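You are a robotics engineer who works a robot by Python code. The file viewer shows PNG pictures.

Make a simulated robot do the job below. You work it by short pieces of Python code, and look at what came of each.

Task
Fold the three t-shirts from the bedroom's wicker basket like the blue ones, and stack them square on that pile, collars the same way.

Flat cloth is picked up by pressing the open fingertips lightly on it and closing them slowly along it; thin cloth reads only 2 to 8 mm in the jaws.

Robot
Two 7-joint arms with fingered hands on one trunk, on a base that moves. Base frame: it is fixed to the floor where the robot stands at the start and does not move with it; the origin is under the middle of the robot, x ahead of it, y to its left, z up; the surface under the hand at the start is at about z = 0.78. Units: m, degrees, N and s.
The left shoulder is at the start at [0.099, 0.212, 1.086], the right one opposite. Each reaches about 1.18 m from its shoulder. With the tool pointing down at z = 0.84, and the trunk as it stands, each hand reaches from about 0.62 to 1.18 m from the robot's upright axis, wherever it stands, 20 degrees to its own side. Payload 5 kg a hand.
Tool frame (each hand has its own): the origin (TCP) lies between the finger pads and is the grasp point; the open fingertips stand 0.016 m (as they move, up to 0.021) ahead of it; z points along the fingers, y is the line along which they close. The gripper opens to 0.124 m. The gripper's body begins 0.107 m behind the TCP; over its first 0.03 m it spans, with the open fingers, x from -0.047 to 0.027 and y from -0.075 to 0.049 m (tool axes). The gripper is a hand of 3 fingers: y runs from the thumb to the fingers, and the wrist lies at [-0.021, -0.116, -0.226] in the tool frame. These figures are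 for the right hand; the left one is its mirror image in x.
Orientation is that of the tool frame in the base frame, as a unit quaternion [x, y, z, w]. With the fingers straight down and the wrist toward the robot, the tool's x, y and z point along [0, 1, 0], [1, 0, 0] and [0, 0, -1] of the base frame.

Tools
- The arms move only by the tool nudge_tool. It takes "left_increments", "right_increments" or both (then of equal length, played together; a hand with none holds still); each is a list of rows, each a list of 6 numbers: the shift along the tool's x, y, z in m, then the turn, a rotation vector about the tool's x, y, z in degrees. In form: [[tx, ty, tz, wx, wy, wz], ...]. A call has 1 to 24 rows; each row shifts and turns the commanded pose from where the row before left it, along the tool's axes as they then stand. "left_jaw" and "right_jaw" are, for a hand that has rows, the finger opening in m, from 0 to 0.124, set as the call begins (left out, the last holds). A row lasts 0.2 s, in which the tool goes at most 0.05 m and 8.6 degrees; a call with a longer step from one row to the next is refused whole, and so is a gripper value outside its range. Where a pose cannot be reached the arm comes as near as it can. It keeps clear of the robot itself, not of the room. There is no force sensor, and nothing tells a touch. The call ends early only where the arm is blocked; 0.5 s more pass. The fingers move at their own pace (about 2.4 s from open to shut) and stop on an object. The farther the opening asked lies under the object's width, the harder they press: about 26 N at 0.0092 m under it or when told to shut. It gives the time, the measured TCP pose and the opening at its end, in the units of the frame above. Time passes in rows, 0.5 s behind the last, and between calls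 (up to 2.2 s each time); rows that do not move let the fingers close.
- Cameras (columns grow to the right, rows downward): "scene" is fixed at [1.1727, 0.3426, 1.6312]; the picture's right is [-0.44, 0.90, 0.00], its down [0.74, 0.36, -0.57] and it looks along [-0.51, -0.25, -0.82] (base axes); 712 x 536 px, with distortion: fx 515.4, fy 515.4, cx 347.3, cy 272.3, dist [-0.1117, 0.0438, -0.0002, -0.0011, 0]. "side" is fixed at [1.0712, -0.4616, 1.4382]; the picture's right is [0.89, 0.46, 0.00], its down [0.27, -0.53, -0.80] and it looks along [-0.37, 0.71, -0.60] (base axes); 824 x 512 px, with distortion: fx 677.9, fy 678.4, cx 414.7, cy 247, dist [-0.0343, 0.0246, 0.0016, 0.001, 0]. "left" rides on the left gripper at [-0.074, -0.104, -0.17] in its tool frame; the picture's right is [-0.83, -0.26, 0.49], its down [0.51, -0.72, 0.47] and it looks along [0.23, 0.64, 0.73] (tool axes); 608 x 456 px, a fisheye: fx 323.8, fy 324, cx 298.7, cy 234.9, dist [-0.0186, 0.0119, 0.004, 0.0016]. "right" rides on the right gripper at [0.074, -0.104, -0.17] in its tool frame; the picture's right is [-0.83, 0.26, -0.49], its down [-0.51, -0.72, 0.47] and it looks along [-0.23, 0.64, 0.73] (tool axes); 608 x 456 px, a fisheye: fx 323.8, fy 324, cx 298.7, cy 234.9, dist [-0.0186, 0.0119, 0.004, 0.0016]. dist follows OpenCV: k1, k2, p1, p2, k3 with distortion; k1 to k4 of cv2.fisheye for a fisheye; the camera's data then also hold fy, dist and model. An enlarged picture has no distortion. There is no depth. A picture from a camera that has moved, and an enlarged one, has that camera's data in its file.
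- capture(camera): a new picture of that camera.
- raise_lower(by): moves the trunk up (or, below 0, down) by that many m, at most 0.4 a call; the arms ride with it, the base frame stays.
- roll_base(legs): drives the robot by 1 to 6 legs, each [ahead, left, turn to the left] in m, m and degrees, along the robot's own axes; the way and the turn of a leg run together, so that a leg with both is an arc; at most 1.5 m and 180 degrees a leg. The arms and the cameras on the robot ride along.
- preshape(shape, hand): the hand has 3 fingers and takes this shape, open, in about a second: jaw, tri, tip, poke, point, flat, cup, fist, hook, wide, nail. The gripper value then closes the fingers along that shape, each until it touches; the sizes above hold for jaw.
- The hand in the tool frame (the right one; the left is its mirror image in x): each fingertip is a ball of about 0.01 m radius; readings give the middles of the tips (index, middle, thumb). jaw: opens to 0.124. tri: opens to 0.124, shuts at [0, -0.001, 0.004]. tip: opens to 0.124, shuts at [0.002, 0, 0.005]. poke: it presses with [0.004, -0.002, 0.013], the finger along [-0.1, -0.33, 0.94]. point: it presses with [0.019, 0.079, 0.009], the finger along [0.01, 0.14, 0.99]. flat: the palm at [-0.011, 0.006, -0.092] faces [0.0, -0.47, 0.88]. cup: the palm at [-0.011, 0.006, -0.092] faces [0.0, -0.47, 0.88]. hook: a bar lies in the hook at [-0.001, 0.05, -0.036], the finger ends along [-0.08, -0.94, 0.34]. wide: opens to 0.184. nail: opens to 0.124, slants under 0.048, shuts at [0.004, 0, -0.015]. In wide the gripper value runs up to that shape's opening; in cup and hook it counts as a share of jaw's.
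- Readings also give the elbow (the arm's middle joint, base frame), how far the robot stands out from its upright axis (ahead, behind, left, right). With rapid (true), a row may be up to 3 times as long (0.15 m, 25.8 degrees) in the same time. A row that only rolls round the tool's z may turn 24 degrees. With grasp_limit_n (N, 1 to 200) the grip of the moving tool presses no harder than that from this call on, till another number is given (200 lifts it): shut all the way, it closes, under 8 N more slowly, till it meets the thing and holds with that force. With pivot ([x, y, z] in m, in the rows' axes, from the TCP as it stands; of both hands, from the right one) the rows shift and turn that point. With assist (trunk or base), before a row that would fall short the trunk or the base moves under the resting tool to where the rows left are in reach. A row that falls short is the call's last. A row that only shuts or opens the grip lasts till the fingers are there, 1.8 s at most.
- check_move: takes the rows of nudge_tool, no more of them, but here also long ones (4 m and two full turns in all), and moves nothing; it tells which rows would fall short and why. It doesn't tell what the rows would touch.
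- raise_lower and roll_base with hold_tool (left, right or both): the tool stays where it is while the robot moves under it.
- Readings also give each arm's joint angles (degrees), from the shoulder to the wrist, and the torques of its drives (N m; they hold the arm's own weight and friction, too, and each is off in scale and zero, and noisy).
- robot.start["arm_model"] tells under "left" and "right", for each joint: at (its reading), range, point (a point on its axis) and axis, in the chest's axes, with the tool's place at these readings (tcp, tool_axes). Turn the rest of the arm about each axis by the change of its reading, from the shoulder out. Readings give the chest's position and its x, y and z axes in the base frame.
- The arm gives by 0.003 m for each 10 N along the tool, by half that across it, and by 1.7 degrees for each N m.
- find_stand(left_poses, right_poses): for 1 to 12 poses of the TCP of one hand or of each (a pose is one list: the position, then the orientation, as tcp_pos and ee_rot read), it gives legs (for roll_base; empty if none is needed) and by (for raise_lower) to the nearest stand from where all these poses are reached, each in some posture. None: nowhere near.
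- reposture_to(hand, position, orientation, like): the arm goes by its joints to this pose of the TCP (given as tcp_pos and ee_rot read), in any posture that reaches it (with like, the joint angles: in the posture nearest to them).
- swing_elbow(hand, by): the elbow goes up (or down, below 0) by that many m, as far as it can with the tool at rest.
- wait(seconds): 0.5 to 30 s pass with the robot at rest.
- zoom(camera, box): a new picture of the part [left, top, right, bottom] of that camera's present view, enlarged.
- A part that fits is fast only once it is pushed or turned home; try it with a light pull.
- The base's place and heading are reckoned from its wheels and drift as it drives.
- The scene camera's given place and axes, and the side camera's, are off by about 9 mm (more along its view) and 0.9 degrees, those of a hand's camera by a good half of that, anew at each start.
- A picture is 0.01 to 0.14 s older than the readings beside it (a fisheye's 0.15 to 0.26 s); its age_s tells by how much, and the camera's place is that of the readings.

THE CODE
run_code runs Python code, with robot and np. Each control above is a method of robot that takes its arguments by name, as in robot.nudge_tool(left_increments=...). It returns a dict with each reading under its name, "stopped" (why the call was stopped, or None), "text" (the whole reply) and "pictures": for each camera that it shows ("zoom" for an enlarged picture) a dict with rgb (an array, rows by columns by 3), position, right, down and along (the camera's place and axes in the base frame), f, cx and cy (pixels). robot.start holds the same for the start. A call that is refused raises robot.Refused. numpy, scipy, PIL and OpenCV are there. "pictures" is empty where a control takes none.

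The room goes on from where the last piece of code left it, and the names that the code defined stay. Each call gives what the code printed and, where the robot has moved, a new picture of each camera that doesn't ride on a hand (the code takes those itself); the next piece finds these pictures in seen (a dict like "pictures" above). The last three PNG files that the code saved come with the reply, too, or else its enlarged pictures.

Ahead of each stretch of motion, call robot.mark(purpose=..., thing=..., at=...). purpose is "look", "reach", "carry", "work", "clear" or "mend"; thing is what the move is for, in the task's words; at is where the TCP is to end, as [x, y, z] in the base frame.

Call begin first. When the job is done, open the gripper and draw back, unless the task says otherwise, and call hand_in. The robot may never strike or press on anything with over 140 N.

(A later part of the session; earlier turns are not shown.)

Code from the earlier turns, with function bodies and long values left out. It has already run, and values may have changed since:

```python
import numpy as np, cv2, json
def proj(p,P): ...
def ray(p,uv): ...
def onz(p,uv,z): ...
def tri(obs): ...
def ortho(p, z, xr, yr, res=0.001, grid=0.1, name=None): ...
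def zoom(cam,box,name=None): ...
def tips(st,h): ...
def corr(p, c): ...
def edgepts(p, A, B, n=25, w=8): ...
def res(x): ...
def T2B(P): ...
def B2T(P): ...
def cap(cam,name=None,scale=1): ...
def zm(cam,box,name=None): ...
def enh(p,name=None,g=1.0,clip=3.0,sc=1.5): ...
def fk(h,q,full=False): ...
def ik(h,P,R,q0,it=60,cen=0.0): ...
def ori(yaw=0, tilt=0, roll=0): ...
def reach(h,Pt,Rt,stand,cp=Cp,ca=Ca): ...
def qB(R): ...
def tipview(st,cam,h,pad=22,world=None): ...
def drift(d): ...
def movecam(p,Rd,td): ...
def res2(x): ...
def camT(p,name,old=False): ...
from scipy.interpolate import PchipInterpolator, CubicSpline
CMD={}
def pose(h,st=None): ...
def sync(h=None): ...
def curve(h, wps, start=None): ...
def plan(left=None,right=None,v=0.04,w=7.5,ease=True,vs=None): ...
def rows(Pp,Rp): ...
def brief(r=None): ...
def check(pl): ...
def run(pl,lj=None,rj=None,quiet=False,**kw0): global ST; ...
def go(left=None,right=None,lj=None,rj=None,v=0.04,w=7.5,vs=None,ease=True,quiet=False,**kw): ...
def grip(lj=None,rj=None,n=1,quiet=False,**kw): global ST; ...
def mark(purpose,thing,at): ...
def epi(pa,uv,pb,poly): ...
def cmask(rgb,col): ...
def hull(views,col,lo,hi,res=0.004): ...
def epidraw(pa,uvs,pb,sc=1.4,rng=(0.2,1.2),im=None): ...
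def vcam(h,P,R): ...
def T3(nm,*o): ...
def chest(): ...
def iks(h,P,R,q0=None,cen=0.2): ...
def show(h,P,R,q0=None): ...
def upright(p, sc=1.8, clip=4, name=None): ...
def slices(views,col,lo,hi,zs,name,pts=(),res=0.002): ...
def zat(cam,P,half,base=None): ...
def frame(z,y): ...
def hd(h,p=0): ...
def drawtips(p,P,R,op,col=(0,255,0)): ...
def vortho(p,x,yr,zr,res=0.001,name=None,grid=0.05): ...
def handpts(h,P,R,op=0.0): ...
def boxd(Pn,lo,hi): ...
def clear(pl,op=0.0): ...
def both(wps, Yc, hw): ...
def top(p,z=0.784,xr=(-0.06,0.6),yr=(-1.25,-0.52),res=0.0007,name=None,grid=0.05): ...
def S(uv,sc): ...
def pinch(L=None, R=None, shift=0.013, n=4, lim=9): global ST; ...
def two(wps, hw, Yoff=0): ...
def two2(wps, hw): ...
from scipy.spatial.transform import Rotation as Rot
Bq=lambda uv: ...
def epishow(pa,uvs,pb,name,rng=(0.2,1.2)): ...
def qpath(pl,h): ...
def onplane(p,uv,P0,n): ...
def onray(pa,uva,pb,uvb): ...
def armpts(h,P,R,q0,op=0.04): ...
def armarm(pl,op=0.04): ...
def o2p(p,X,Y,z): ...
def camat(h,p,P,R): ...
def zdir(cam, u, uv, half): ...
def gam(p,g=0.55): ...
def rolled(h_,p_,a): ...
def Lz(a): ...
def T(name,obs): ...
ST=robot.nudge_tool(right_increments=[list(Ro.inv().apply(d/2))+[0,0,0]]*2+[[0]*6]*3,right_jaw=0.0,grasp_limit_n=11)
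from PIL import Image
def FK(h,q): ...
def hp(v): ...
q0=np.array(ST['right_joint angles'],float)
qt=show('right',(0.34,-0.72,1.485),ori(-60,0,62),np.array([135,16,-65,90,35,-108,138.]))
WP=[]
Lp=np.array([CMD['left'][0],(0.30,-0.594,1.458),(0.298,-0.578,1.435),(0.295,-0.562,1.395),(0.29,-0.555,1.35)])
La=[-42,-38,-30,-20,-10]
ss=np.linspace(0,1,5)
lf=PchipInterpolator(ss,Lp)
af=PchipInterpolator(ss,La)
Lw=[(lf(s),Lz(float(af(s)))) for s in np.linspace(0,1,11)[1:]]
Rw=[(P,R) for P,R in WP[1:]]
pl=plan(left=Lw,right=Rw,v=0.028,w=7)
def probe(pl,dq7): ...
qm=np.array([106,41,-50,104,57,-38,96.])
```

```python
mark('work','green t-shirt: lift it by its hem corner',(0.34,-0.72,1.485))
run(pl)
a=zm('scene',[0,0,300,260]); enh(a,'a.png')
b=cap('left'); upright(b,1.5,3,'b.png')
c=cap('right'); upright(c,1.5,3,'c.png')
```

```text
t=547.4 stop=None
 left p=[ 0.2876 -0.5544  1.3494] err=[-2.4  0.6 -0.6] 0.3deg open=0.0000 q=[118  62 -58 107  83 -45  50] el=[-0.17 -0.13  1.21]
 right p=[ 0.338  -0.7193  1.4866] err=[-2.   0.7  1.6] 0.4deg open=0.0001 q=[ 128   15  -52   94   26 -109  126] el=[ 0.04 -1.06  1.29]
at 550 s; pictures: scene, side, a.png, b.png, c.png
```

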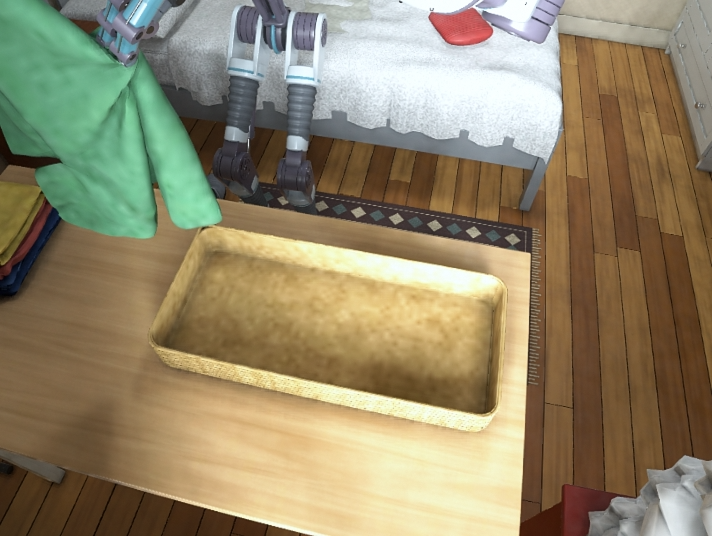

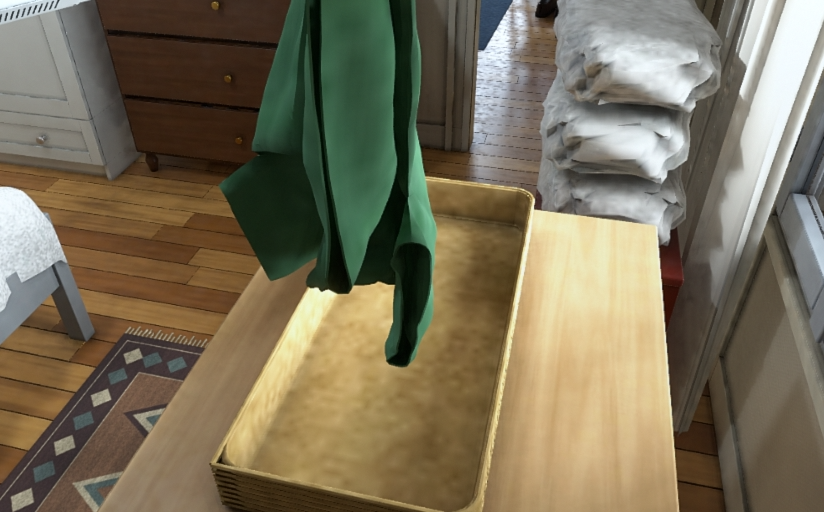

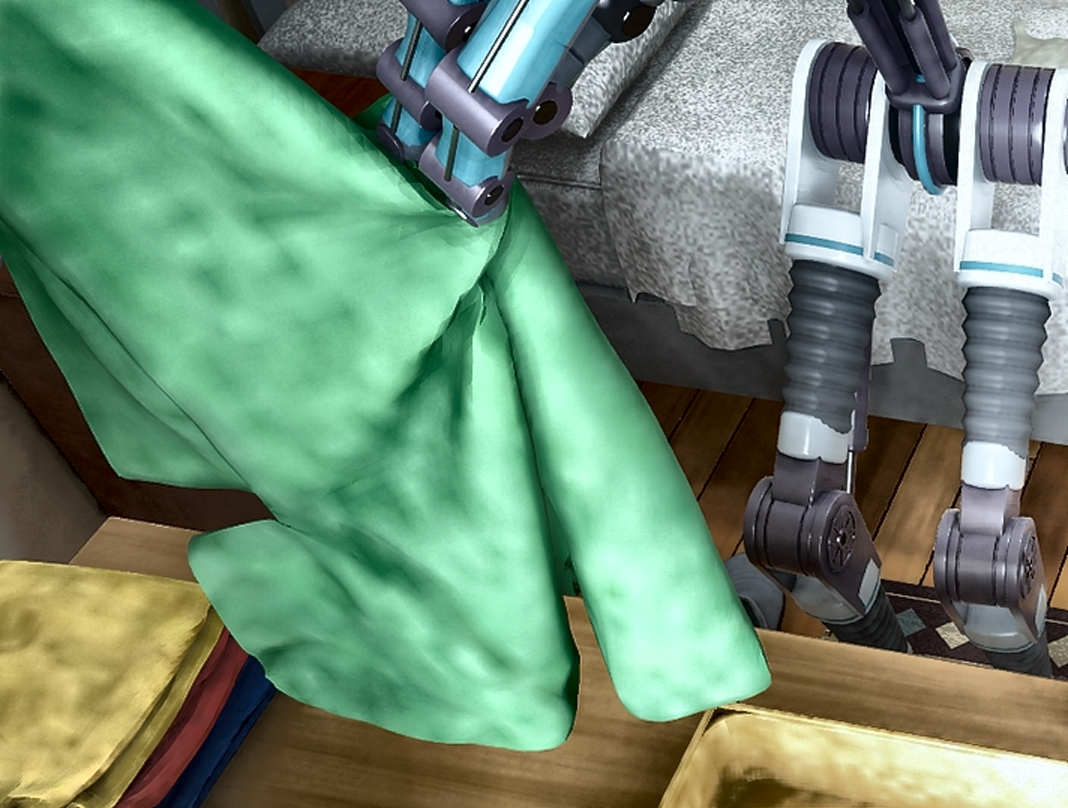

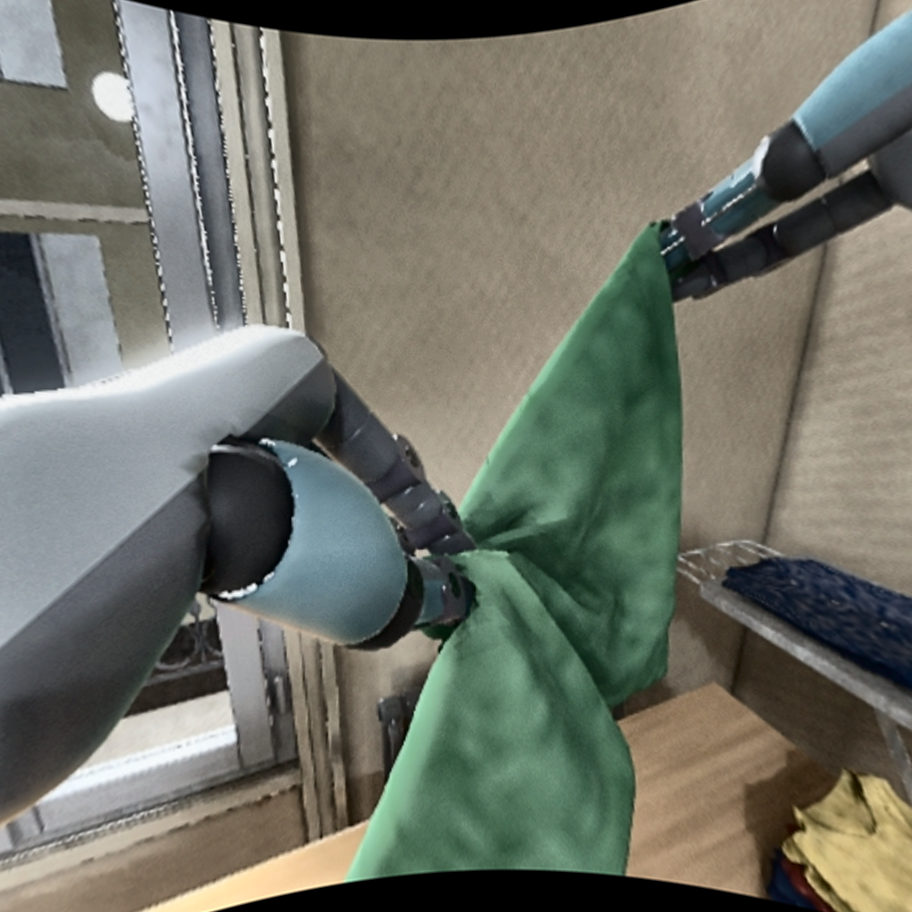

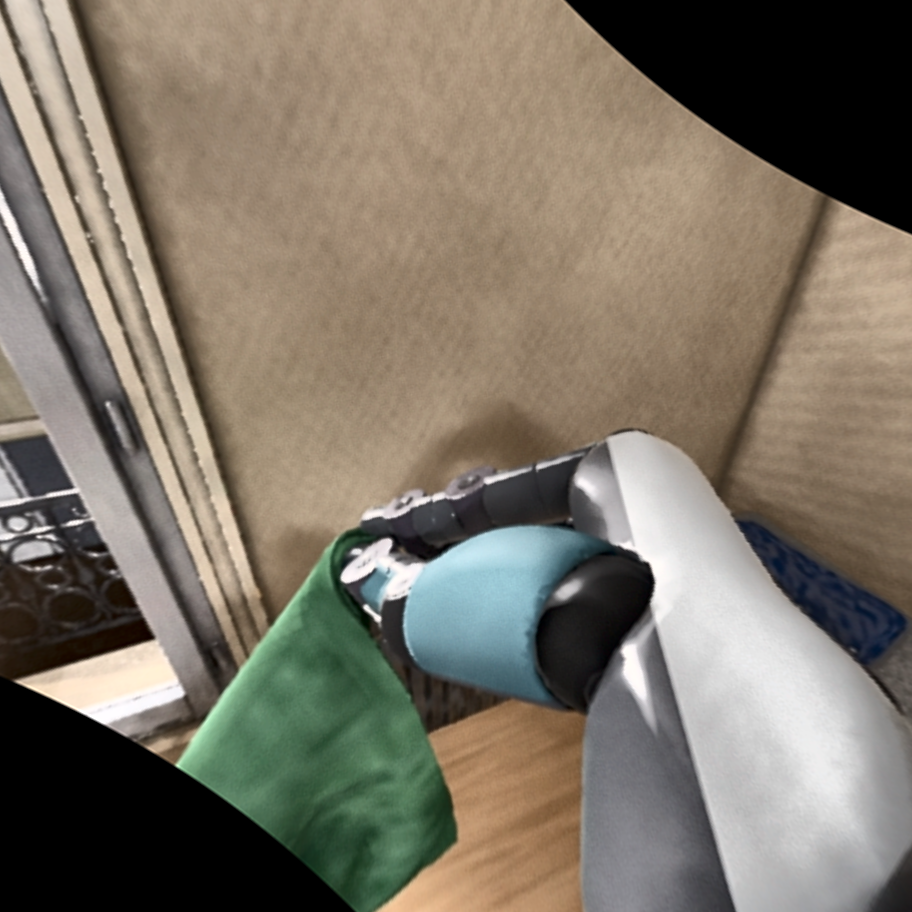

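```python
mark('clear','green t-shirt: left hand lets go of the body',(0.235,-0.495,1.30))
pl=plan(left=[((0.288,-0.556,1.347),Lz(-10)),((0.272,-0.525,1.352),Lz(-6)),((0.235,-0.495,1.30),frame(hd(-55,-24),hd(22,12)))],vs=[0.001,0.014,0.025])
clear(pl,0.06); armarm(pl,0.06)
run(pl,lj=0.06)
a=zm('scene',[0,0,300,260]); enh(a,'a.png')
b=cap('left'); ub=upright(b,1.5,3,'b.png')
c=zm('side',[150,0,550,400]); enh(c,'c.png')
```

```text
left clear: basket 0.424@13 table 0.490 pile 0.607 arm 0.391 ikerr 0.000 end q [106  77 -56 125  52 -41 109]
arm-arm [0.133 0.133 0.133 0.133 0.133 0.133 0.136 0.144 0.151 0.159 0.17  0.182
 0.191 0.197]
t=553.2 stop=None
 left p=[ 0.2338 -0.4958  1.2996] err=[-1.2 -0.8 -0.4] 0.3deg open=0.0580 q=[107  77 -56 125  52 -41 109] el=[-0.28 -0.08  1.19]
 right p=[ 0.3381 -0.7195  1.4864] err=[-1.9  0.5  1.4] 0.4deg open=0.0001 q=[ 128   15  -52   94   26 -109  126] el=[ 0.04 -1.05  1.29]
at 557 s; pictures: scene, side, a.png, b.png, c.png
```

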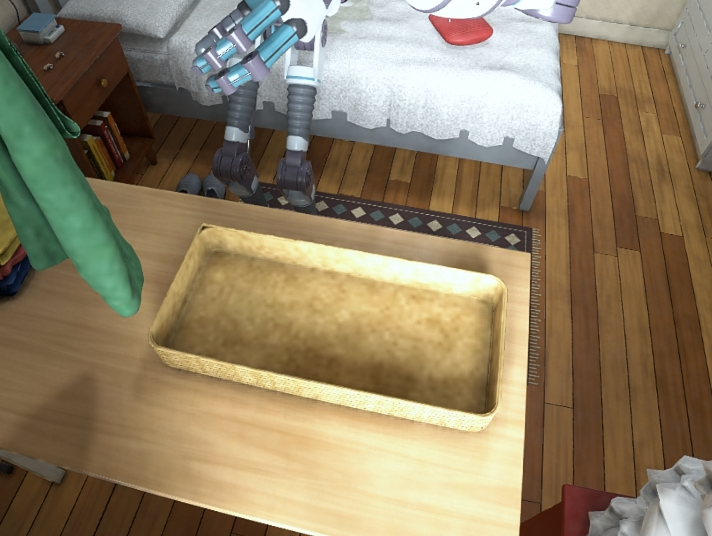

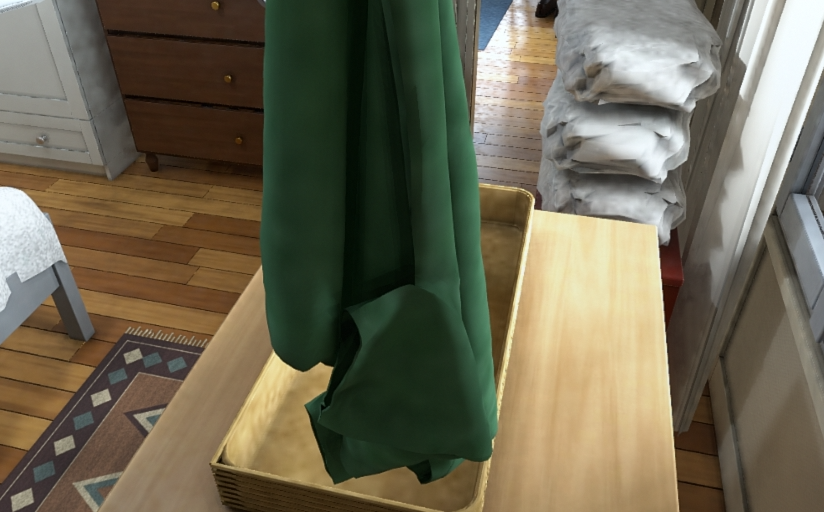

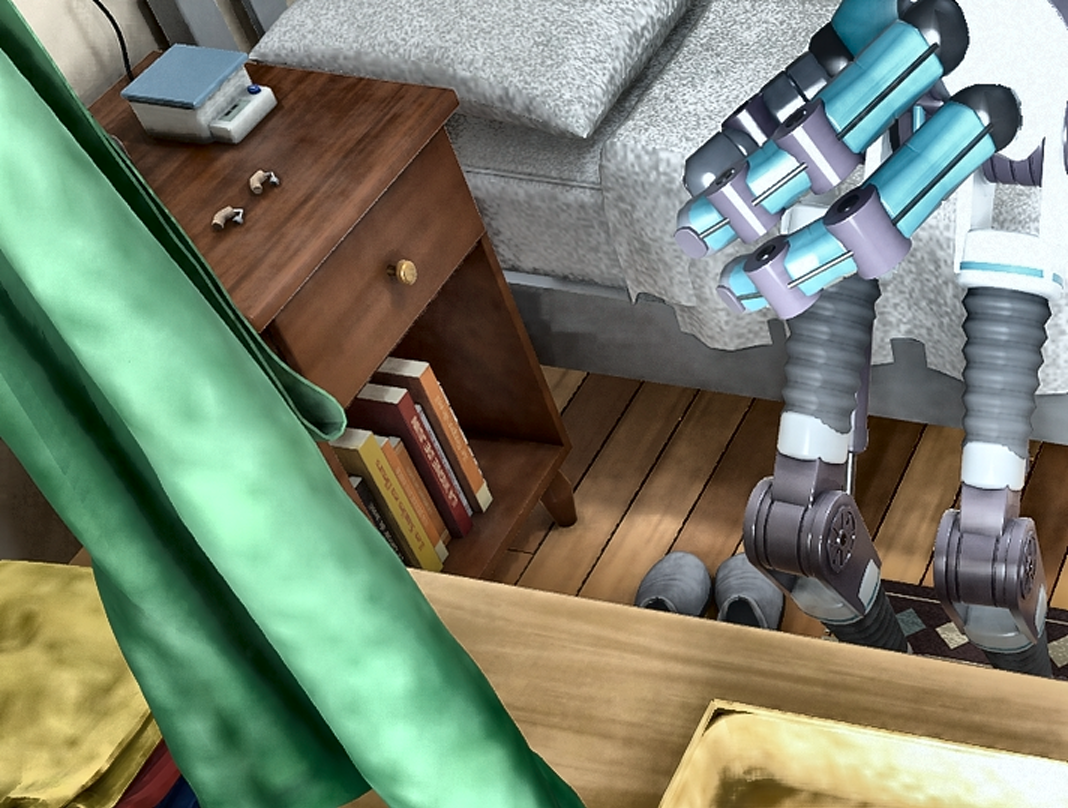

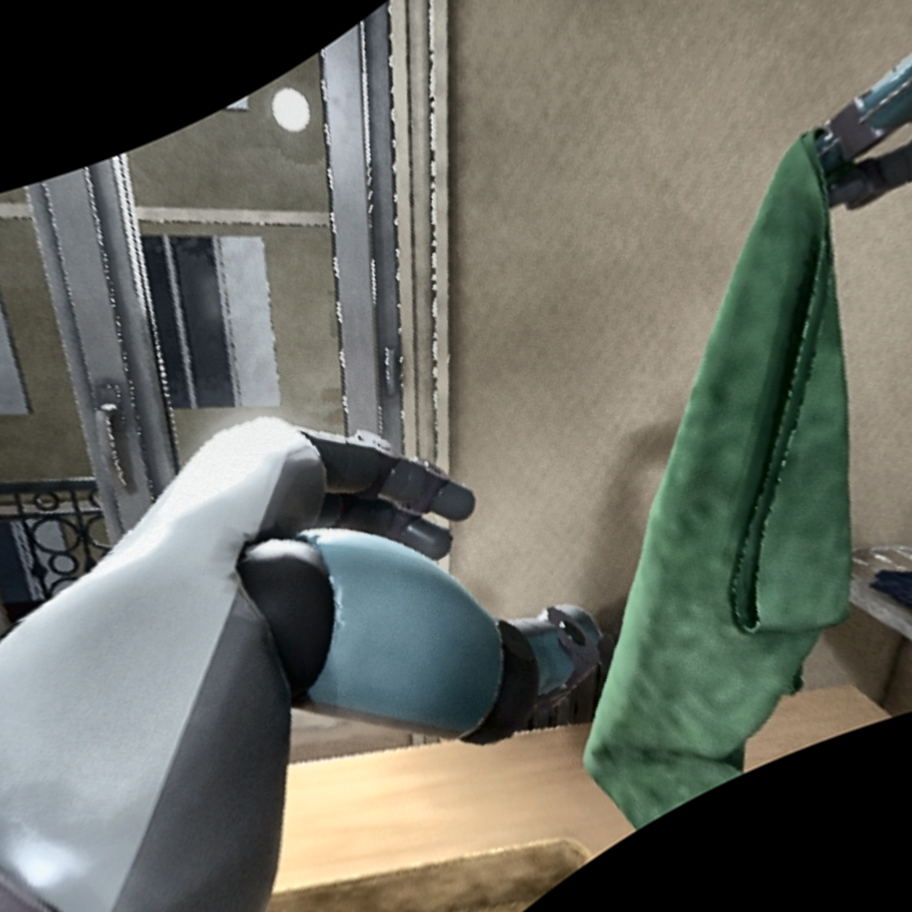

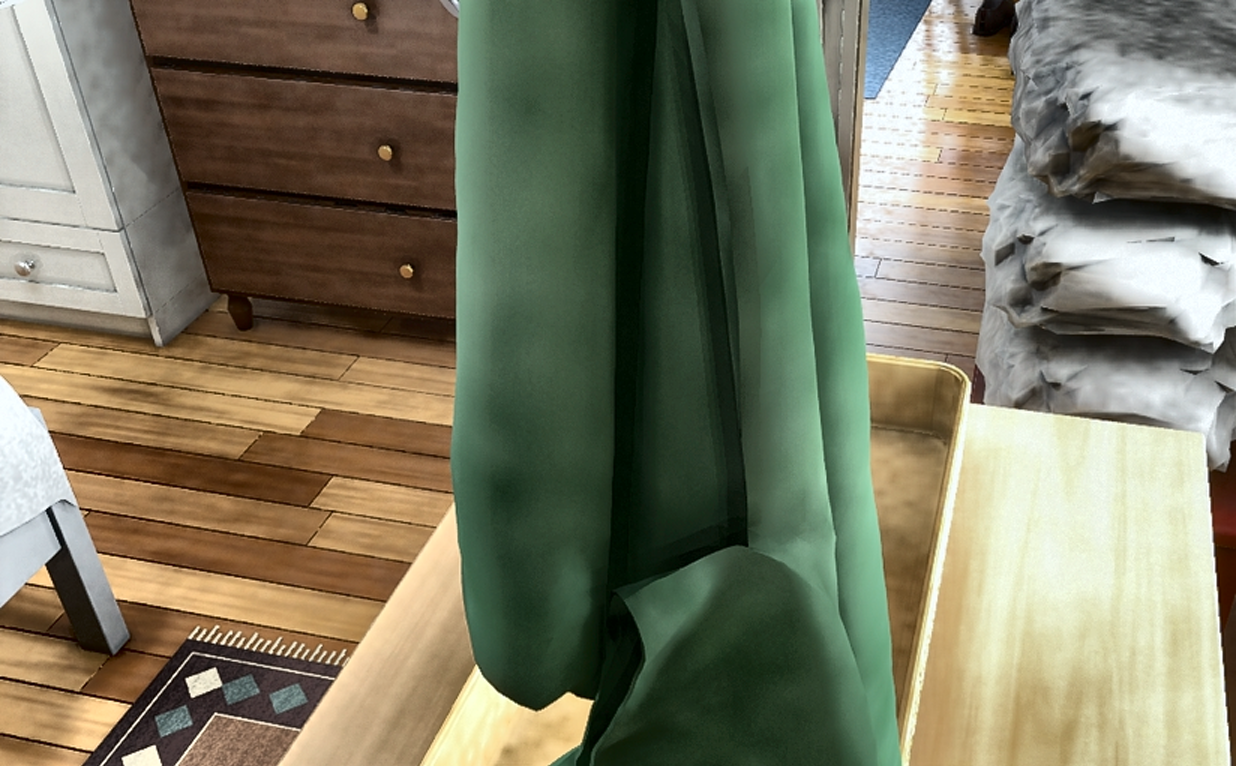

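```python
a=zm('scene',[0,0,300,260])
print(tri([(a,S((336,432),1.5)),(ub,(749,629))]))
b=zat('left',(0.28,-0.70,1.19),70); enh(b,'b.png')
a2=zm('scene',[0,20,130,170]); enh(a2,'a.png')
c=cap('right'); uc=upright(c,1.5,3,'c.png')
```

```text
(array([ 0.28113227, -0.67866984,  1.20284282]), [0.0041, 0.0041])
at 559 s; pictures: b.png, a.png, c.png
```

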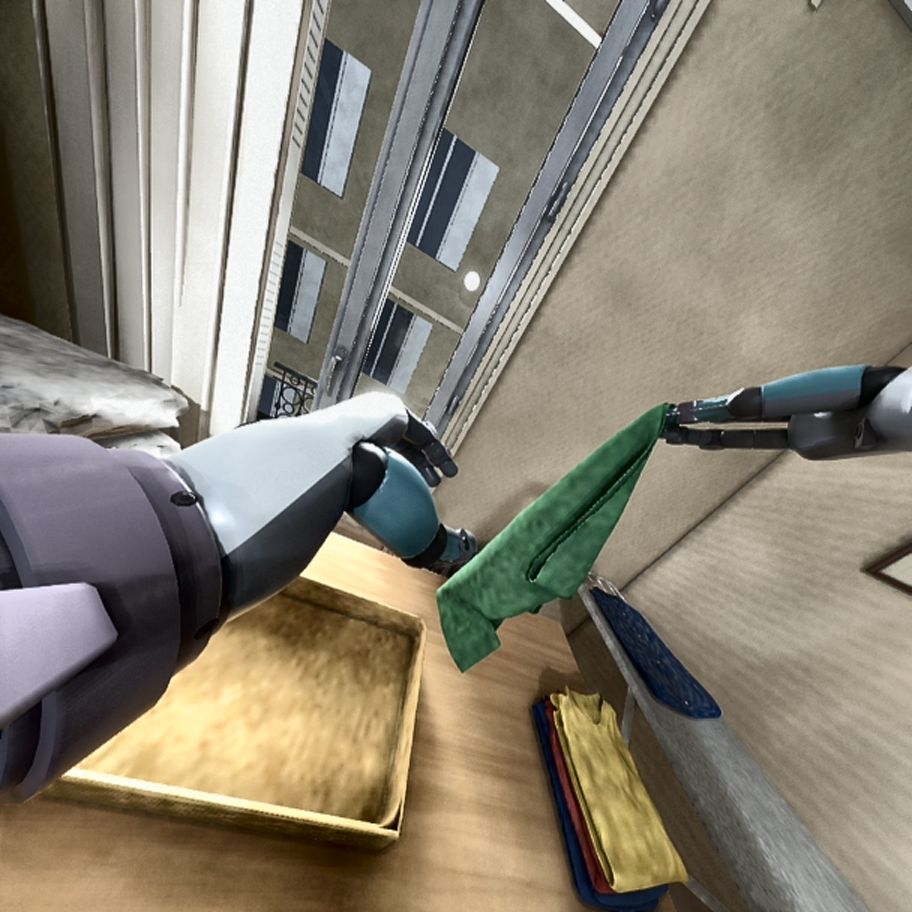

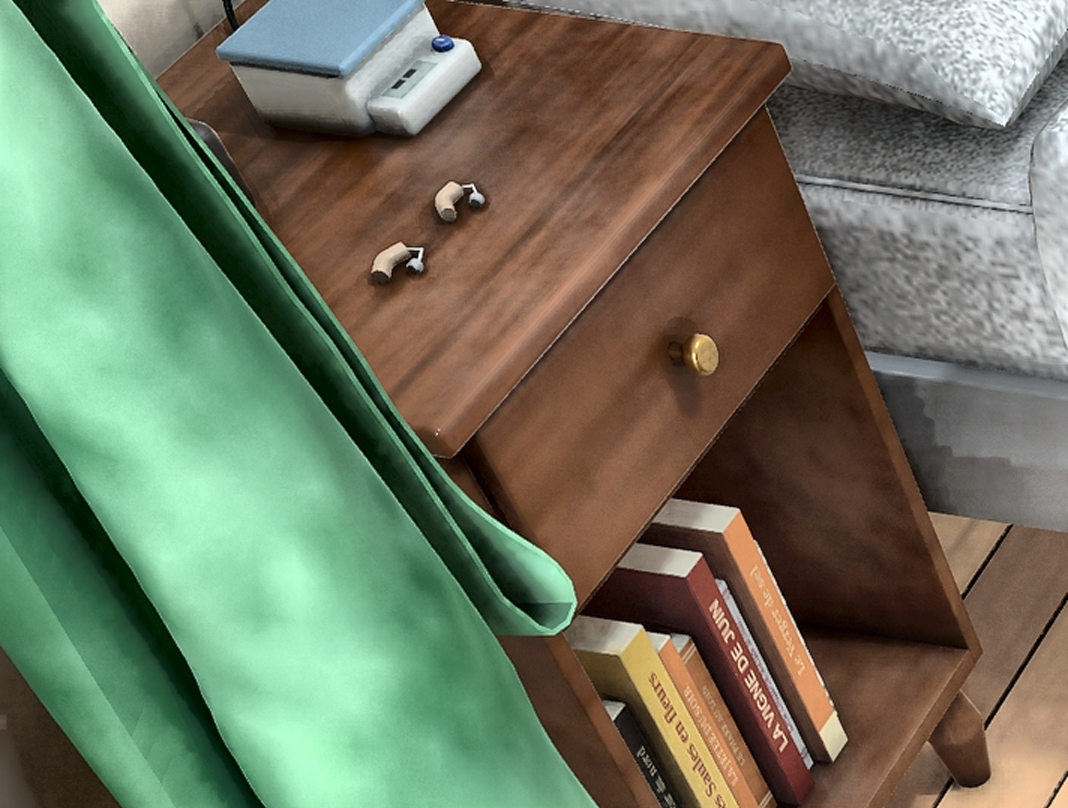

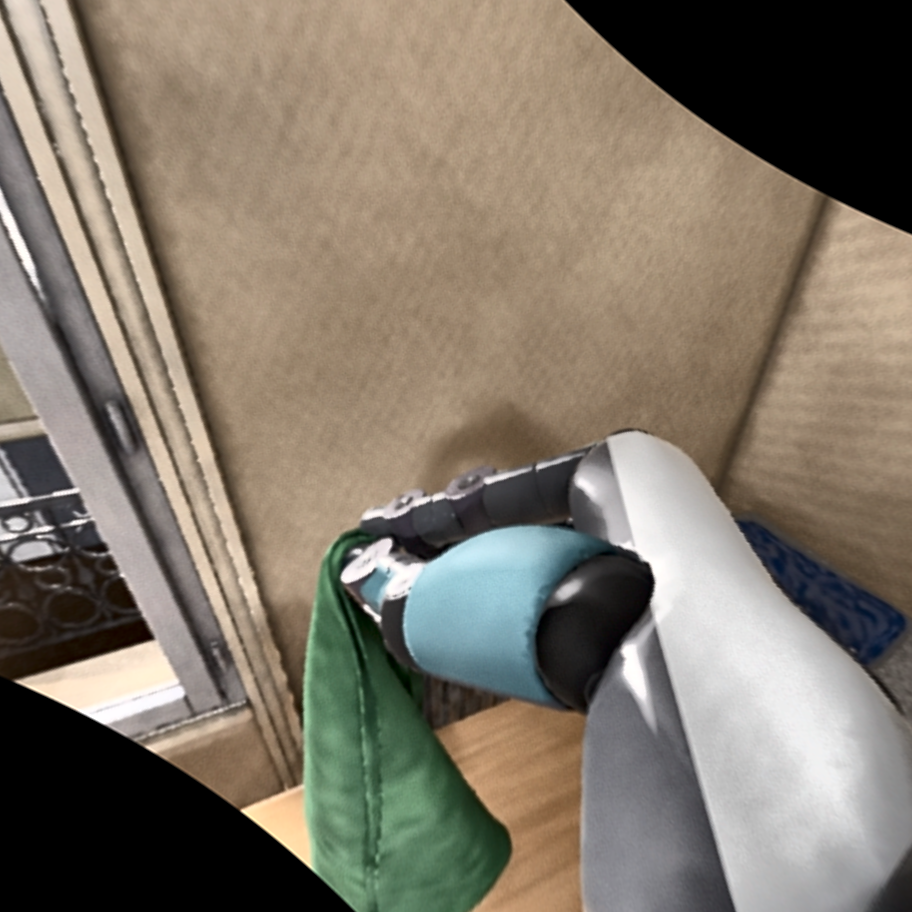

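```python
a=zm('scene',[0,0,300,260]); b=cap('left'); ub=upright(b,1.5,3,'b.png')
print('cams',ub['position'],uc['position'])
print('fold',tri([(uc,(507,862)),(ub,(848,615))]))
epishow(ub,[(749,629),(848,615),(800,626),(735,600),(762,600),(778,450)],uc,'c.png',(0.25,0.6))
epishow(ub,[(749,629),(848,615),(800,626),(735,600),(762,600),(778,450),(640,560),(587,760)],a,'a.png',(0.25,0.7))
```

```text
cams [ 0.05092694 -0.45092264  1.40804789] [ 0.18682549 -0.68674346  1.6346613 ]
fold (array([ 0.29618768, -0.7735939 ,  1.19534985]), [0.0012, 0.0012])
at 559 s; pictures: b.png, c.png, a.png
```

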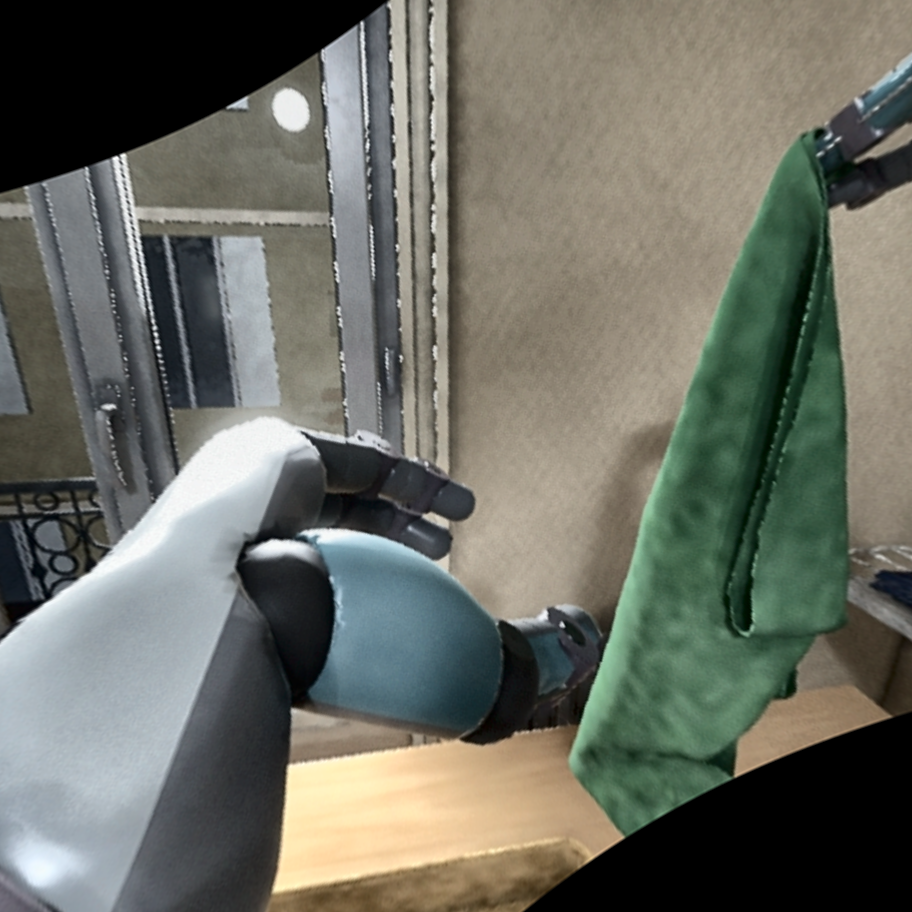

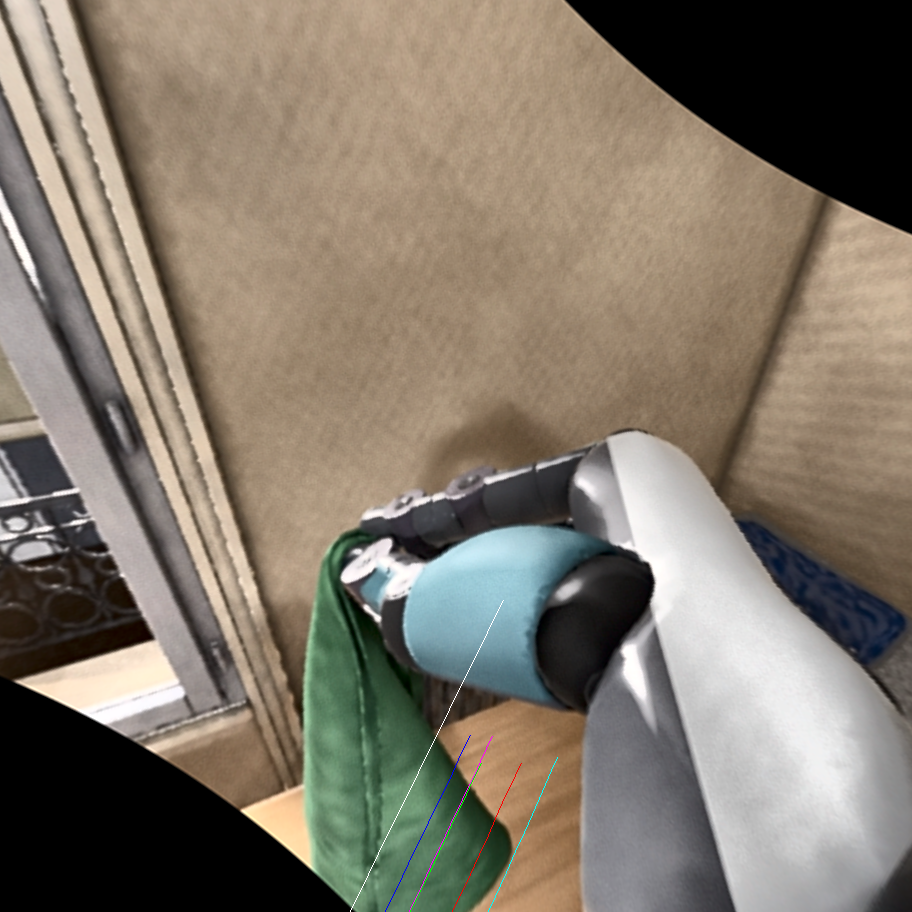

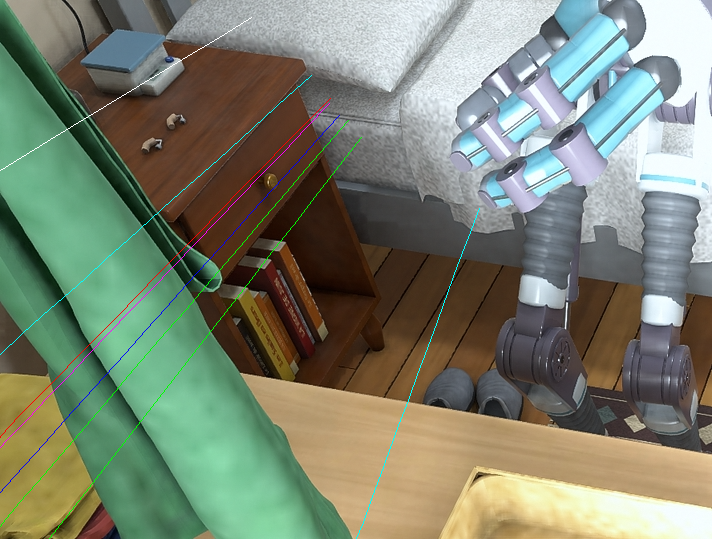

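```python
import cv2
a=zm('scene',[0,0,300,260]); b=cap('left'); c=cap('right'); d=cap('side')
ub=upright(b,1.5,3,'b.png')
ims=[]
for p in (a,b,c,d):
    top(p,1.225,(0.2,0.45),(-0.85,-0.58),res=0.0006,name='t.png'); ims.append(np.array(Image.open('t.png').convert('RGB')))
Image.fromarray(np.vstack([np.hstack(ims[:2]),np.hstack(ims[2:])])).save('a.png')
enh(a,'c.png')
```

```text
at 559 s; pictures: t.png, a.png, c.png
```

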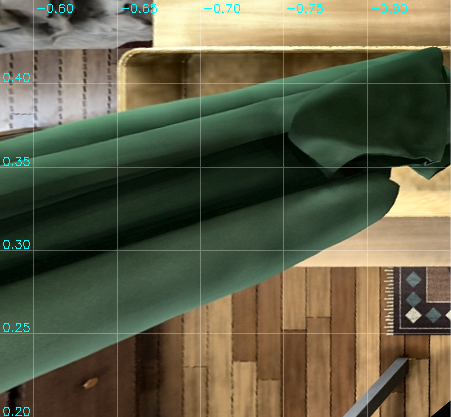

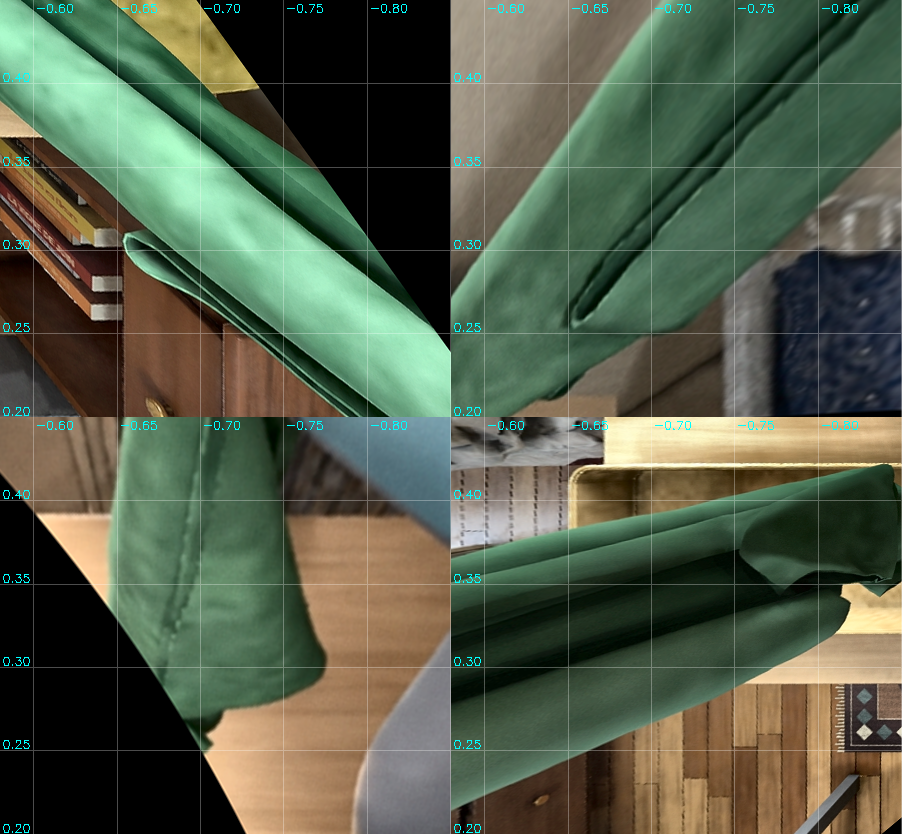

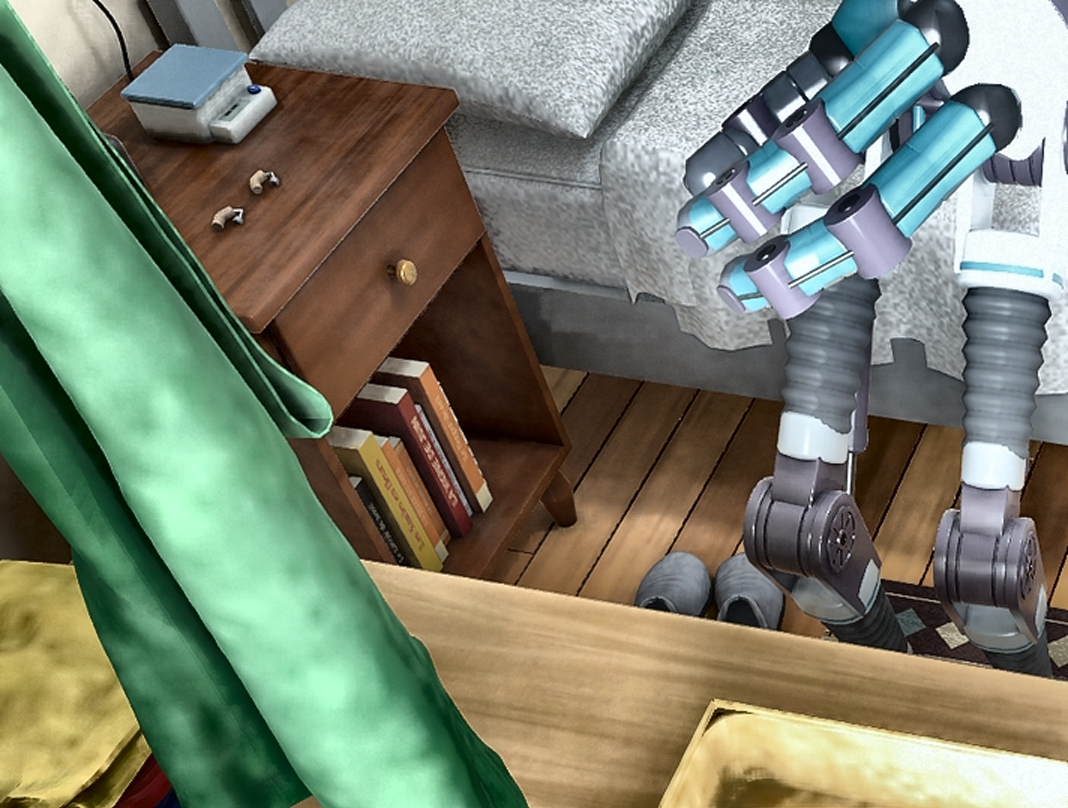

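```python
Pc=np.array([0.286,-0.699,1.224])
for hh in (-85,-75,-65):
    for pp in (-10,0,10,20):
        R=frame(hd(hh,pp),hd(hh+90))
        print(hh,pp,end=' ')
        pl=plan(left=[(Pc-0.06*hd(hh,pp),R),(Pc,R)])
        q=ST['left_joint angles']
        for P_,R_ in zip(*pl['left']): q,e,pts=iks('left',P_,R_,q,cen=0)
        print(q.round().astype(int),'e %.3f'%e,pts[3].round(2))
```

```text
-85 -10 [103  55 -63 112  70 -24  99] e 0.000 [-0.13 -0.16  1.13]
-85 0 [ 96  55 -60 112  62 -15 108] e 0.000 [-0.14 -0.16  1.1 ]
-85 10 [ 86  51 -51 112  52 -10 118] e 0.000 [-0.14 -0.18  1.04]
-85 20 [ 77  46 -44 112  35  -6 133] e 0.000 [-0.14 -0.21  0.98]
-75 -10 [ 98  54 -58 118  44 -34 123] e 0.000 [-0.13 -0.17  1.11]
-75 0 [ 90  53 -53 118  32 -28 135] e 0.000 [-0.14 -0.17  1.06]
-75 10 [ 81  49 -46 118  18 -23 146] e 0.000 [-0.14 -0.19  1.01]
-75 20 [ 72  42 -38 117   5 -18 156] e 0.000 [-0.15 -0.23  0.95]
-65 -10 [ 97  52 -57 122  29 -47 137] e 0.000 [-0.12 -0.18  1.09]
-65 0 [ 89  51 -53 123  16 -41 147] e 0.000 [-0.13 -0.19  1.05]
-65 10 [ 81  47 -47 122   2 -36 158] e 0.000 [-0.14 -0.2   1.  ]
-65 20 [ 72  41 -41 120 -11 -31 167] e 0.000 [-0.15 -0.24  0.94]
at 559 s; pictures: none, as the robot has not moved
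```

```python
Rg=frame(hd(-78,8),hd(12))
mark('reach','green t-shirt: second hem corner',Pc)
pre=Pc-0.062*hd(-78,8)
pl=plan(left=[((0.256,-0.565,1.238),frame(hd(-68,-6),hd(17,5))),(pre,Rg)],vs=[0.03,0.022])
clear(pl,0.04); armarm(pl,0.04)
run(pl,lj=0.038)
a=zm('scene',[0,20,200,200]); enh(a,'a.png')
b=cap('left'); ub=upright(b,1.8,3,'b.png')
c=cap('right'); top(c,1.215,(0.2,0.45),(-0.85,-0.58),res=0.0004,name='c.png')
```

```text
left clear: basket 0.245@9 table 0.323 pile 0.461 arm 0.223 ikerr 0.000 end q [ 83  59 -49 117  30 -13 140]
arm-arm [0.197 0.204 0.216 0.231 0.245 0.25  0.248 0.247 0.246 0.244]
t=560.8 stop=None
 left p=[ 0.271  -0.6412  1.2142] err=[-2.3 -2.2 -1.2] 0.2deg open=0.0373 q=[ 81  58 -48 117  29 -13 140] el=[-0.19 -0.14  1.05]
 right p=[ 0.338  -0.7192  1.4864] err=[-2.   0.8  1.4] 0.4deg open=0.0001 q=[ 127   15  -52   94   26 -109  127] el=[ 0.04 -1.06  1.29]
at 561 s; pictures: scene, side, a.png, b.png, c.png
```

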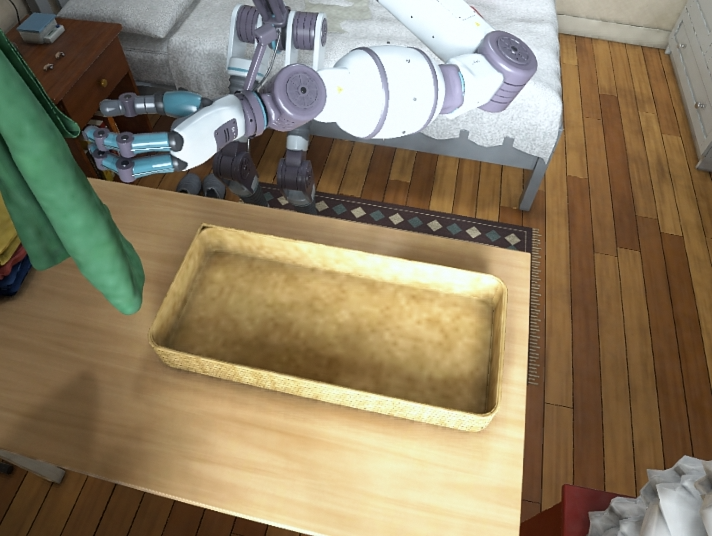

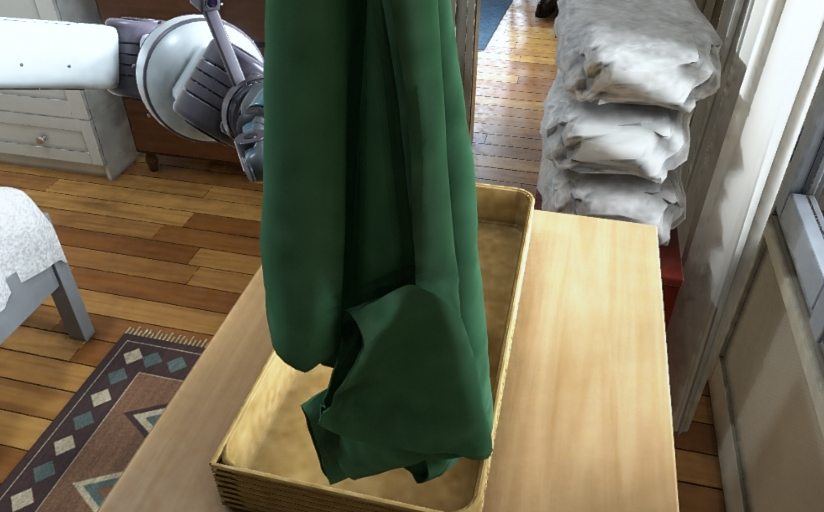

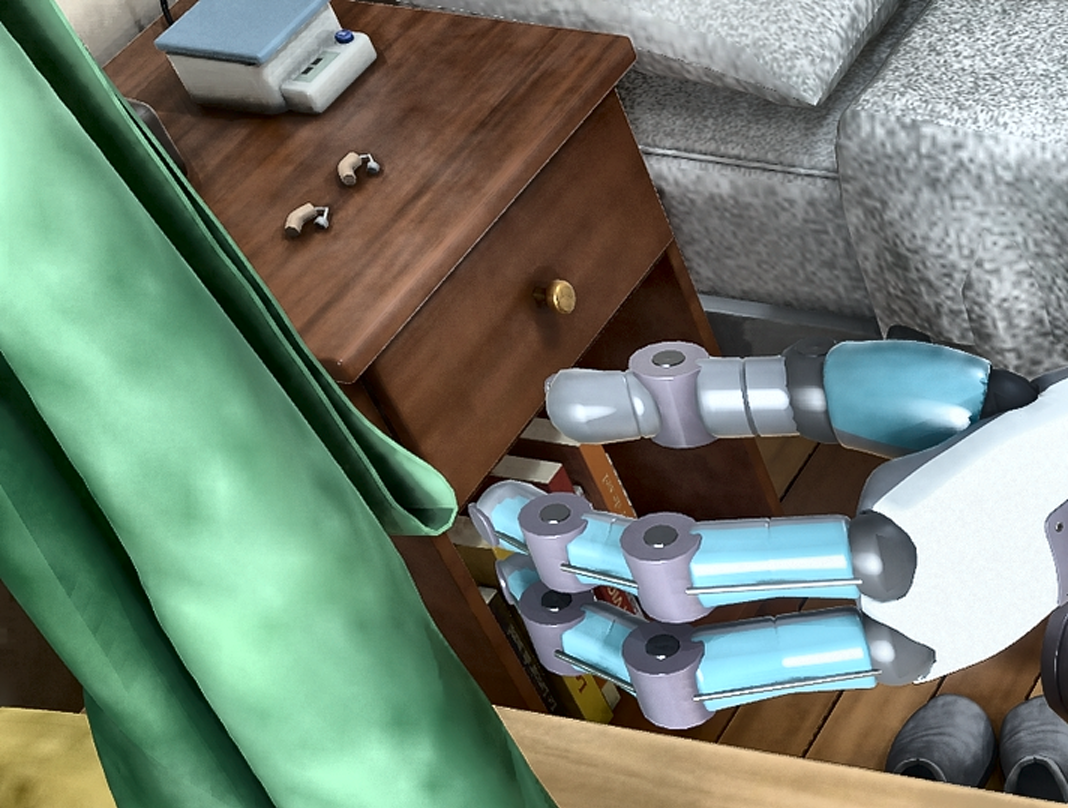

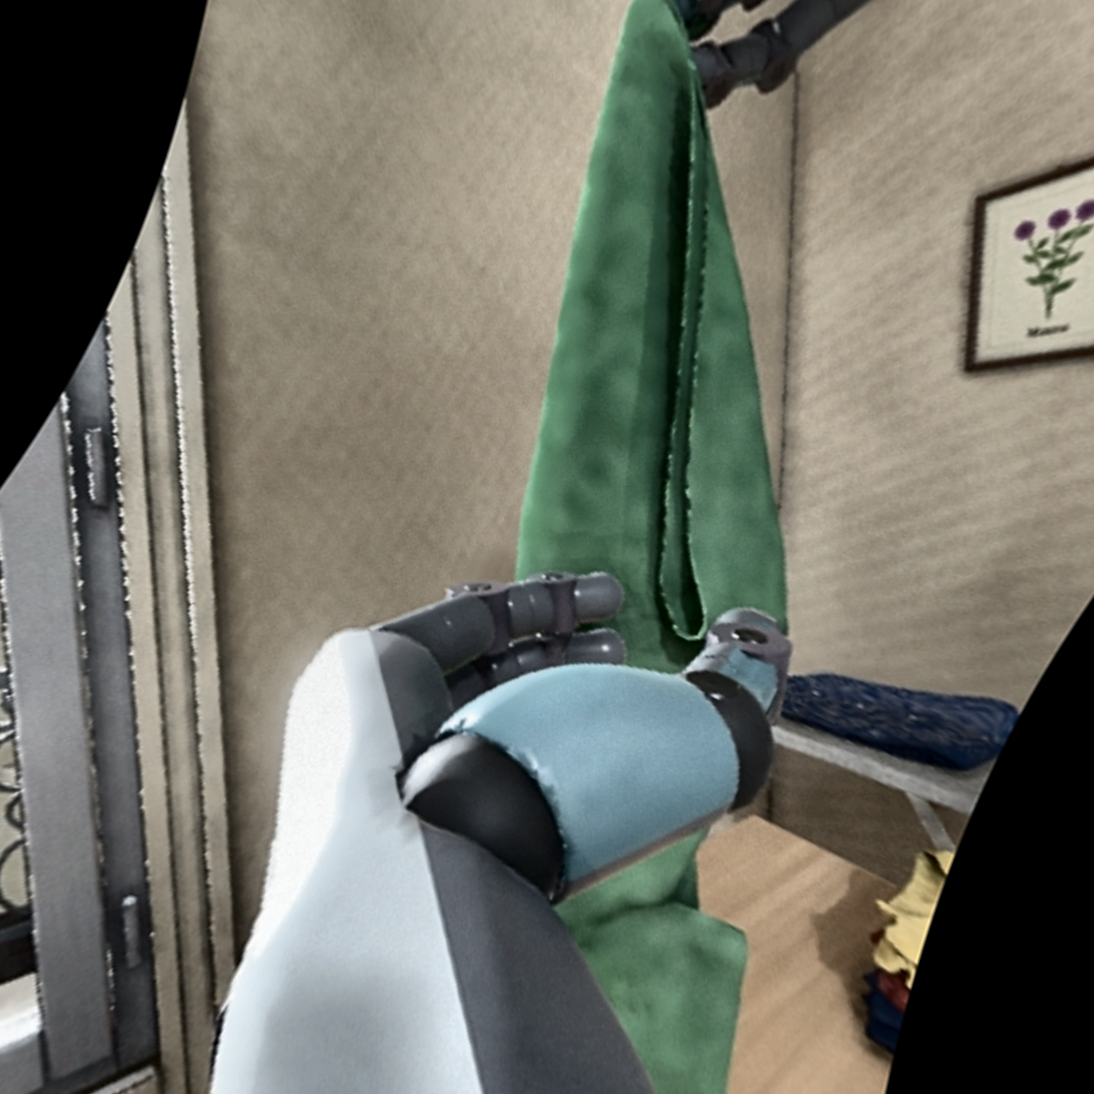

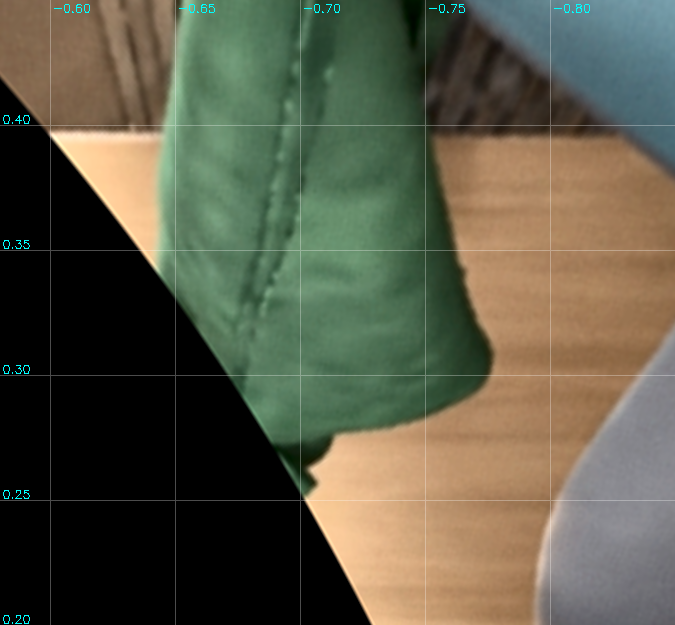

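```python
P0,R0=pose('left')
T('corner',[(a,S((440,530),1.5)),(ub,(692,639))])
T('index tip',[(a,S((505,513),1.5)),(ub,(600,595))])
T('thumb tip',[(a,S((582,405),1.5)),(ub,(745,640))])
print(ST['text'][-900:])
```

```text
corner [ 0.286 -0.68   1.201] [0.0005, 0.0005] tool [0.019 0.006 0.039]
index tip [ 0.299 -0.64   1.224] [0.001, 0.001] tool [-0.009  0.027  0.006]
thumb tip [ 0.24  -0.651  1.215] [0.0004, 0.0004] tool [-0.001 -0.032  0.004]
.0031]]
left_joint angles: [81.1, 58.5, -48.2, 117.3, 29.3, -12.6, 139.8]
left_joint torques: [32.58, 11.23, 16.97, 3.06, 0.07, 1.7, -0.41]
left_elbow: [0.2719, 0.2317, 1.0536]
right_tcp_pos: [0.9184, -0.2037, 1.4864]
right_ee_rot: [0.796, 0.318, 0.479, -0.188]
right_opening: 0.0001
right_shape: jaw
right_fingertips: [[0.0101, 0.0039, 0.0053], [-0.0149, 0.0025, 0.0043], [-0.0004, -0.0116, 0.0054]]
right_joint angles: [127.1, 15.1, -52.0, 94.4, 26.4, -108.8, 126.8]
right_joint torques: [48.35, 1.02, 10.43, -3.91, -1.33, 1.43, -0.12]
right_elbow: [0.7121, -0.6002, 1.2909]
left joints allow a turn about the tool's z of: [360.0, -160.0]
trunk travel left (down, up): [-0.396, 0.168]
robot x, y, heading: [0.1086, -0.4271, 13.2]
stands out: [0.862, 0.27, 0.7, 0.398]
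chest position: [0.1709, -0.4128, 1.2166]
chest axes: [[0.8457, 0.202, -0.4939], [-0.2323, 0.9726, 0.0], [0.4804, 0.1147, 0.8695]]
at 561 s; pictures: none, as the robot has not moved
```

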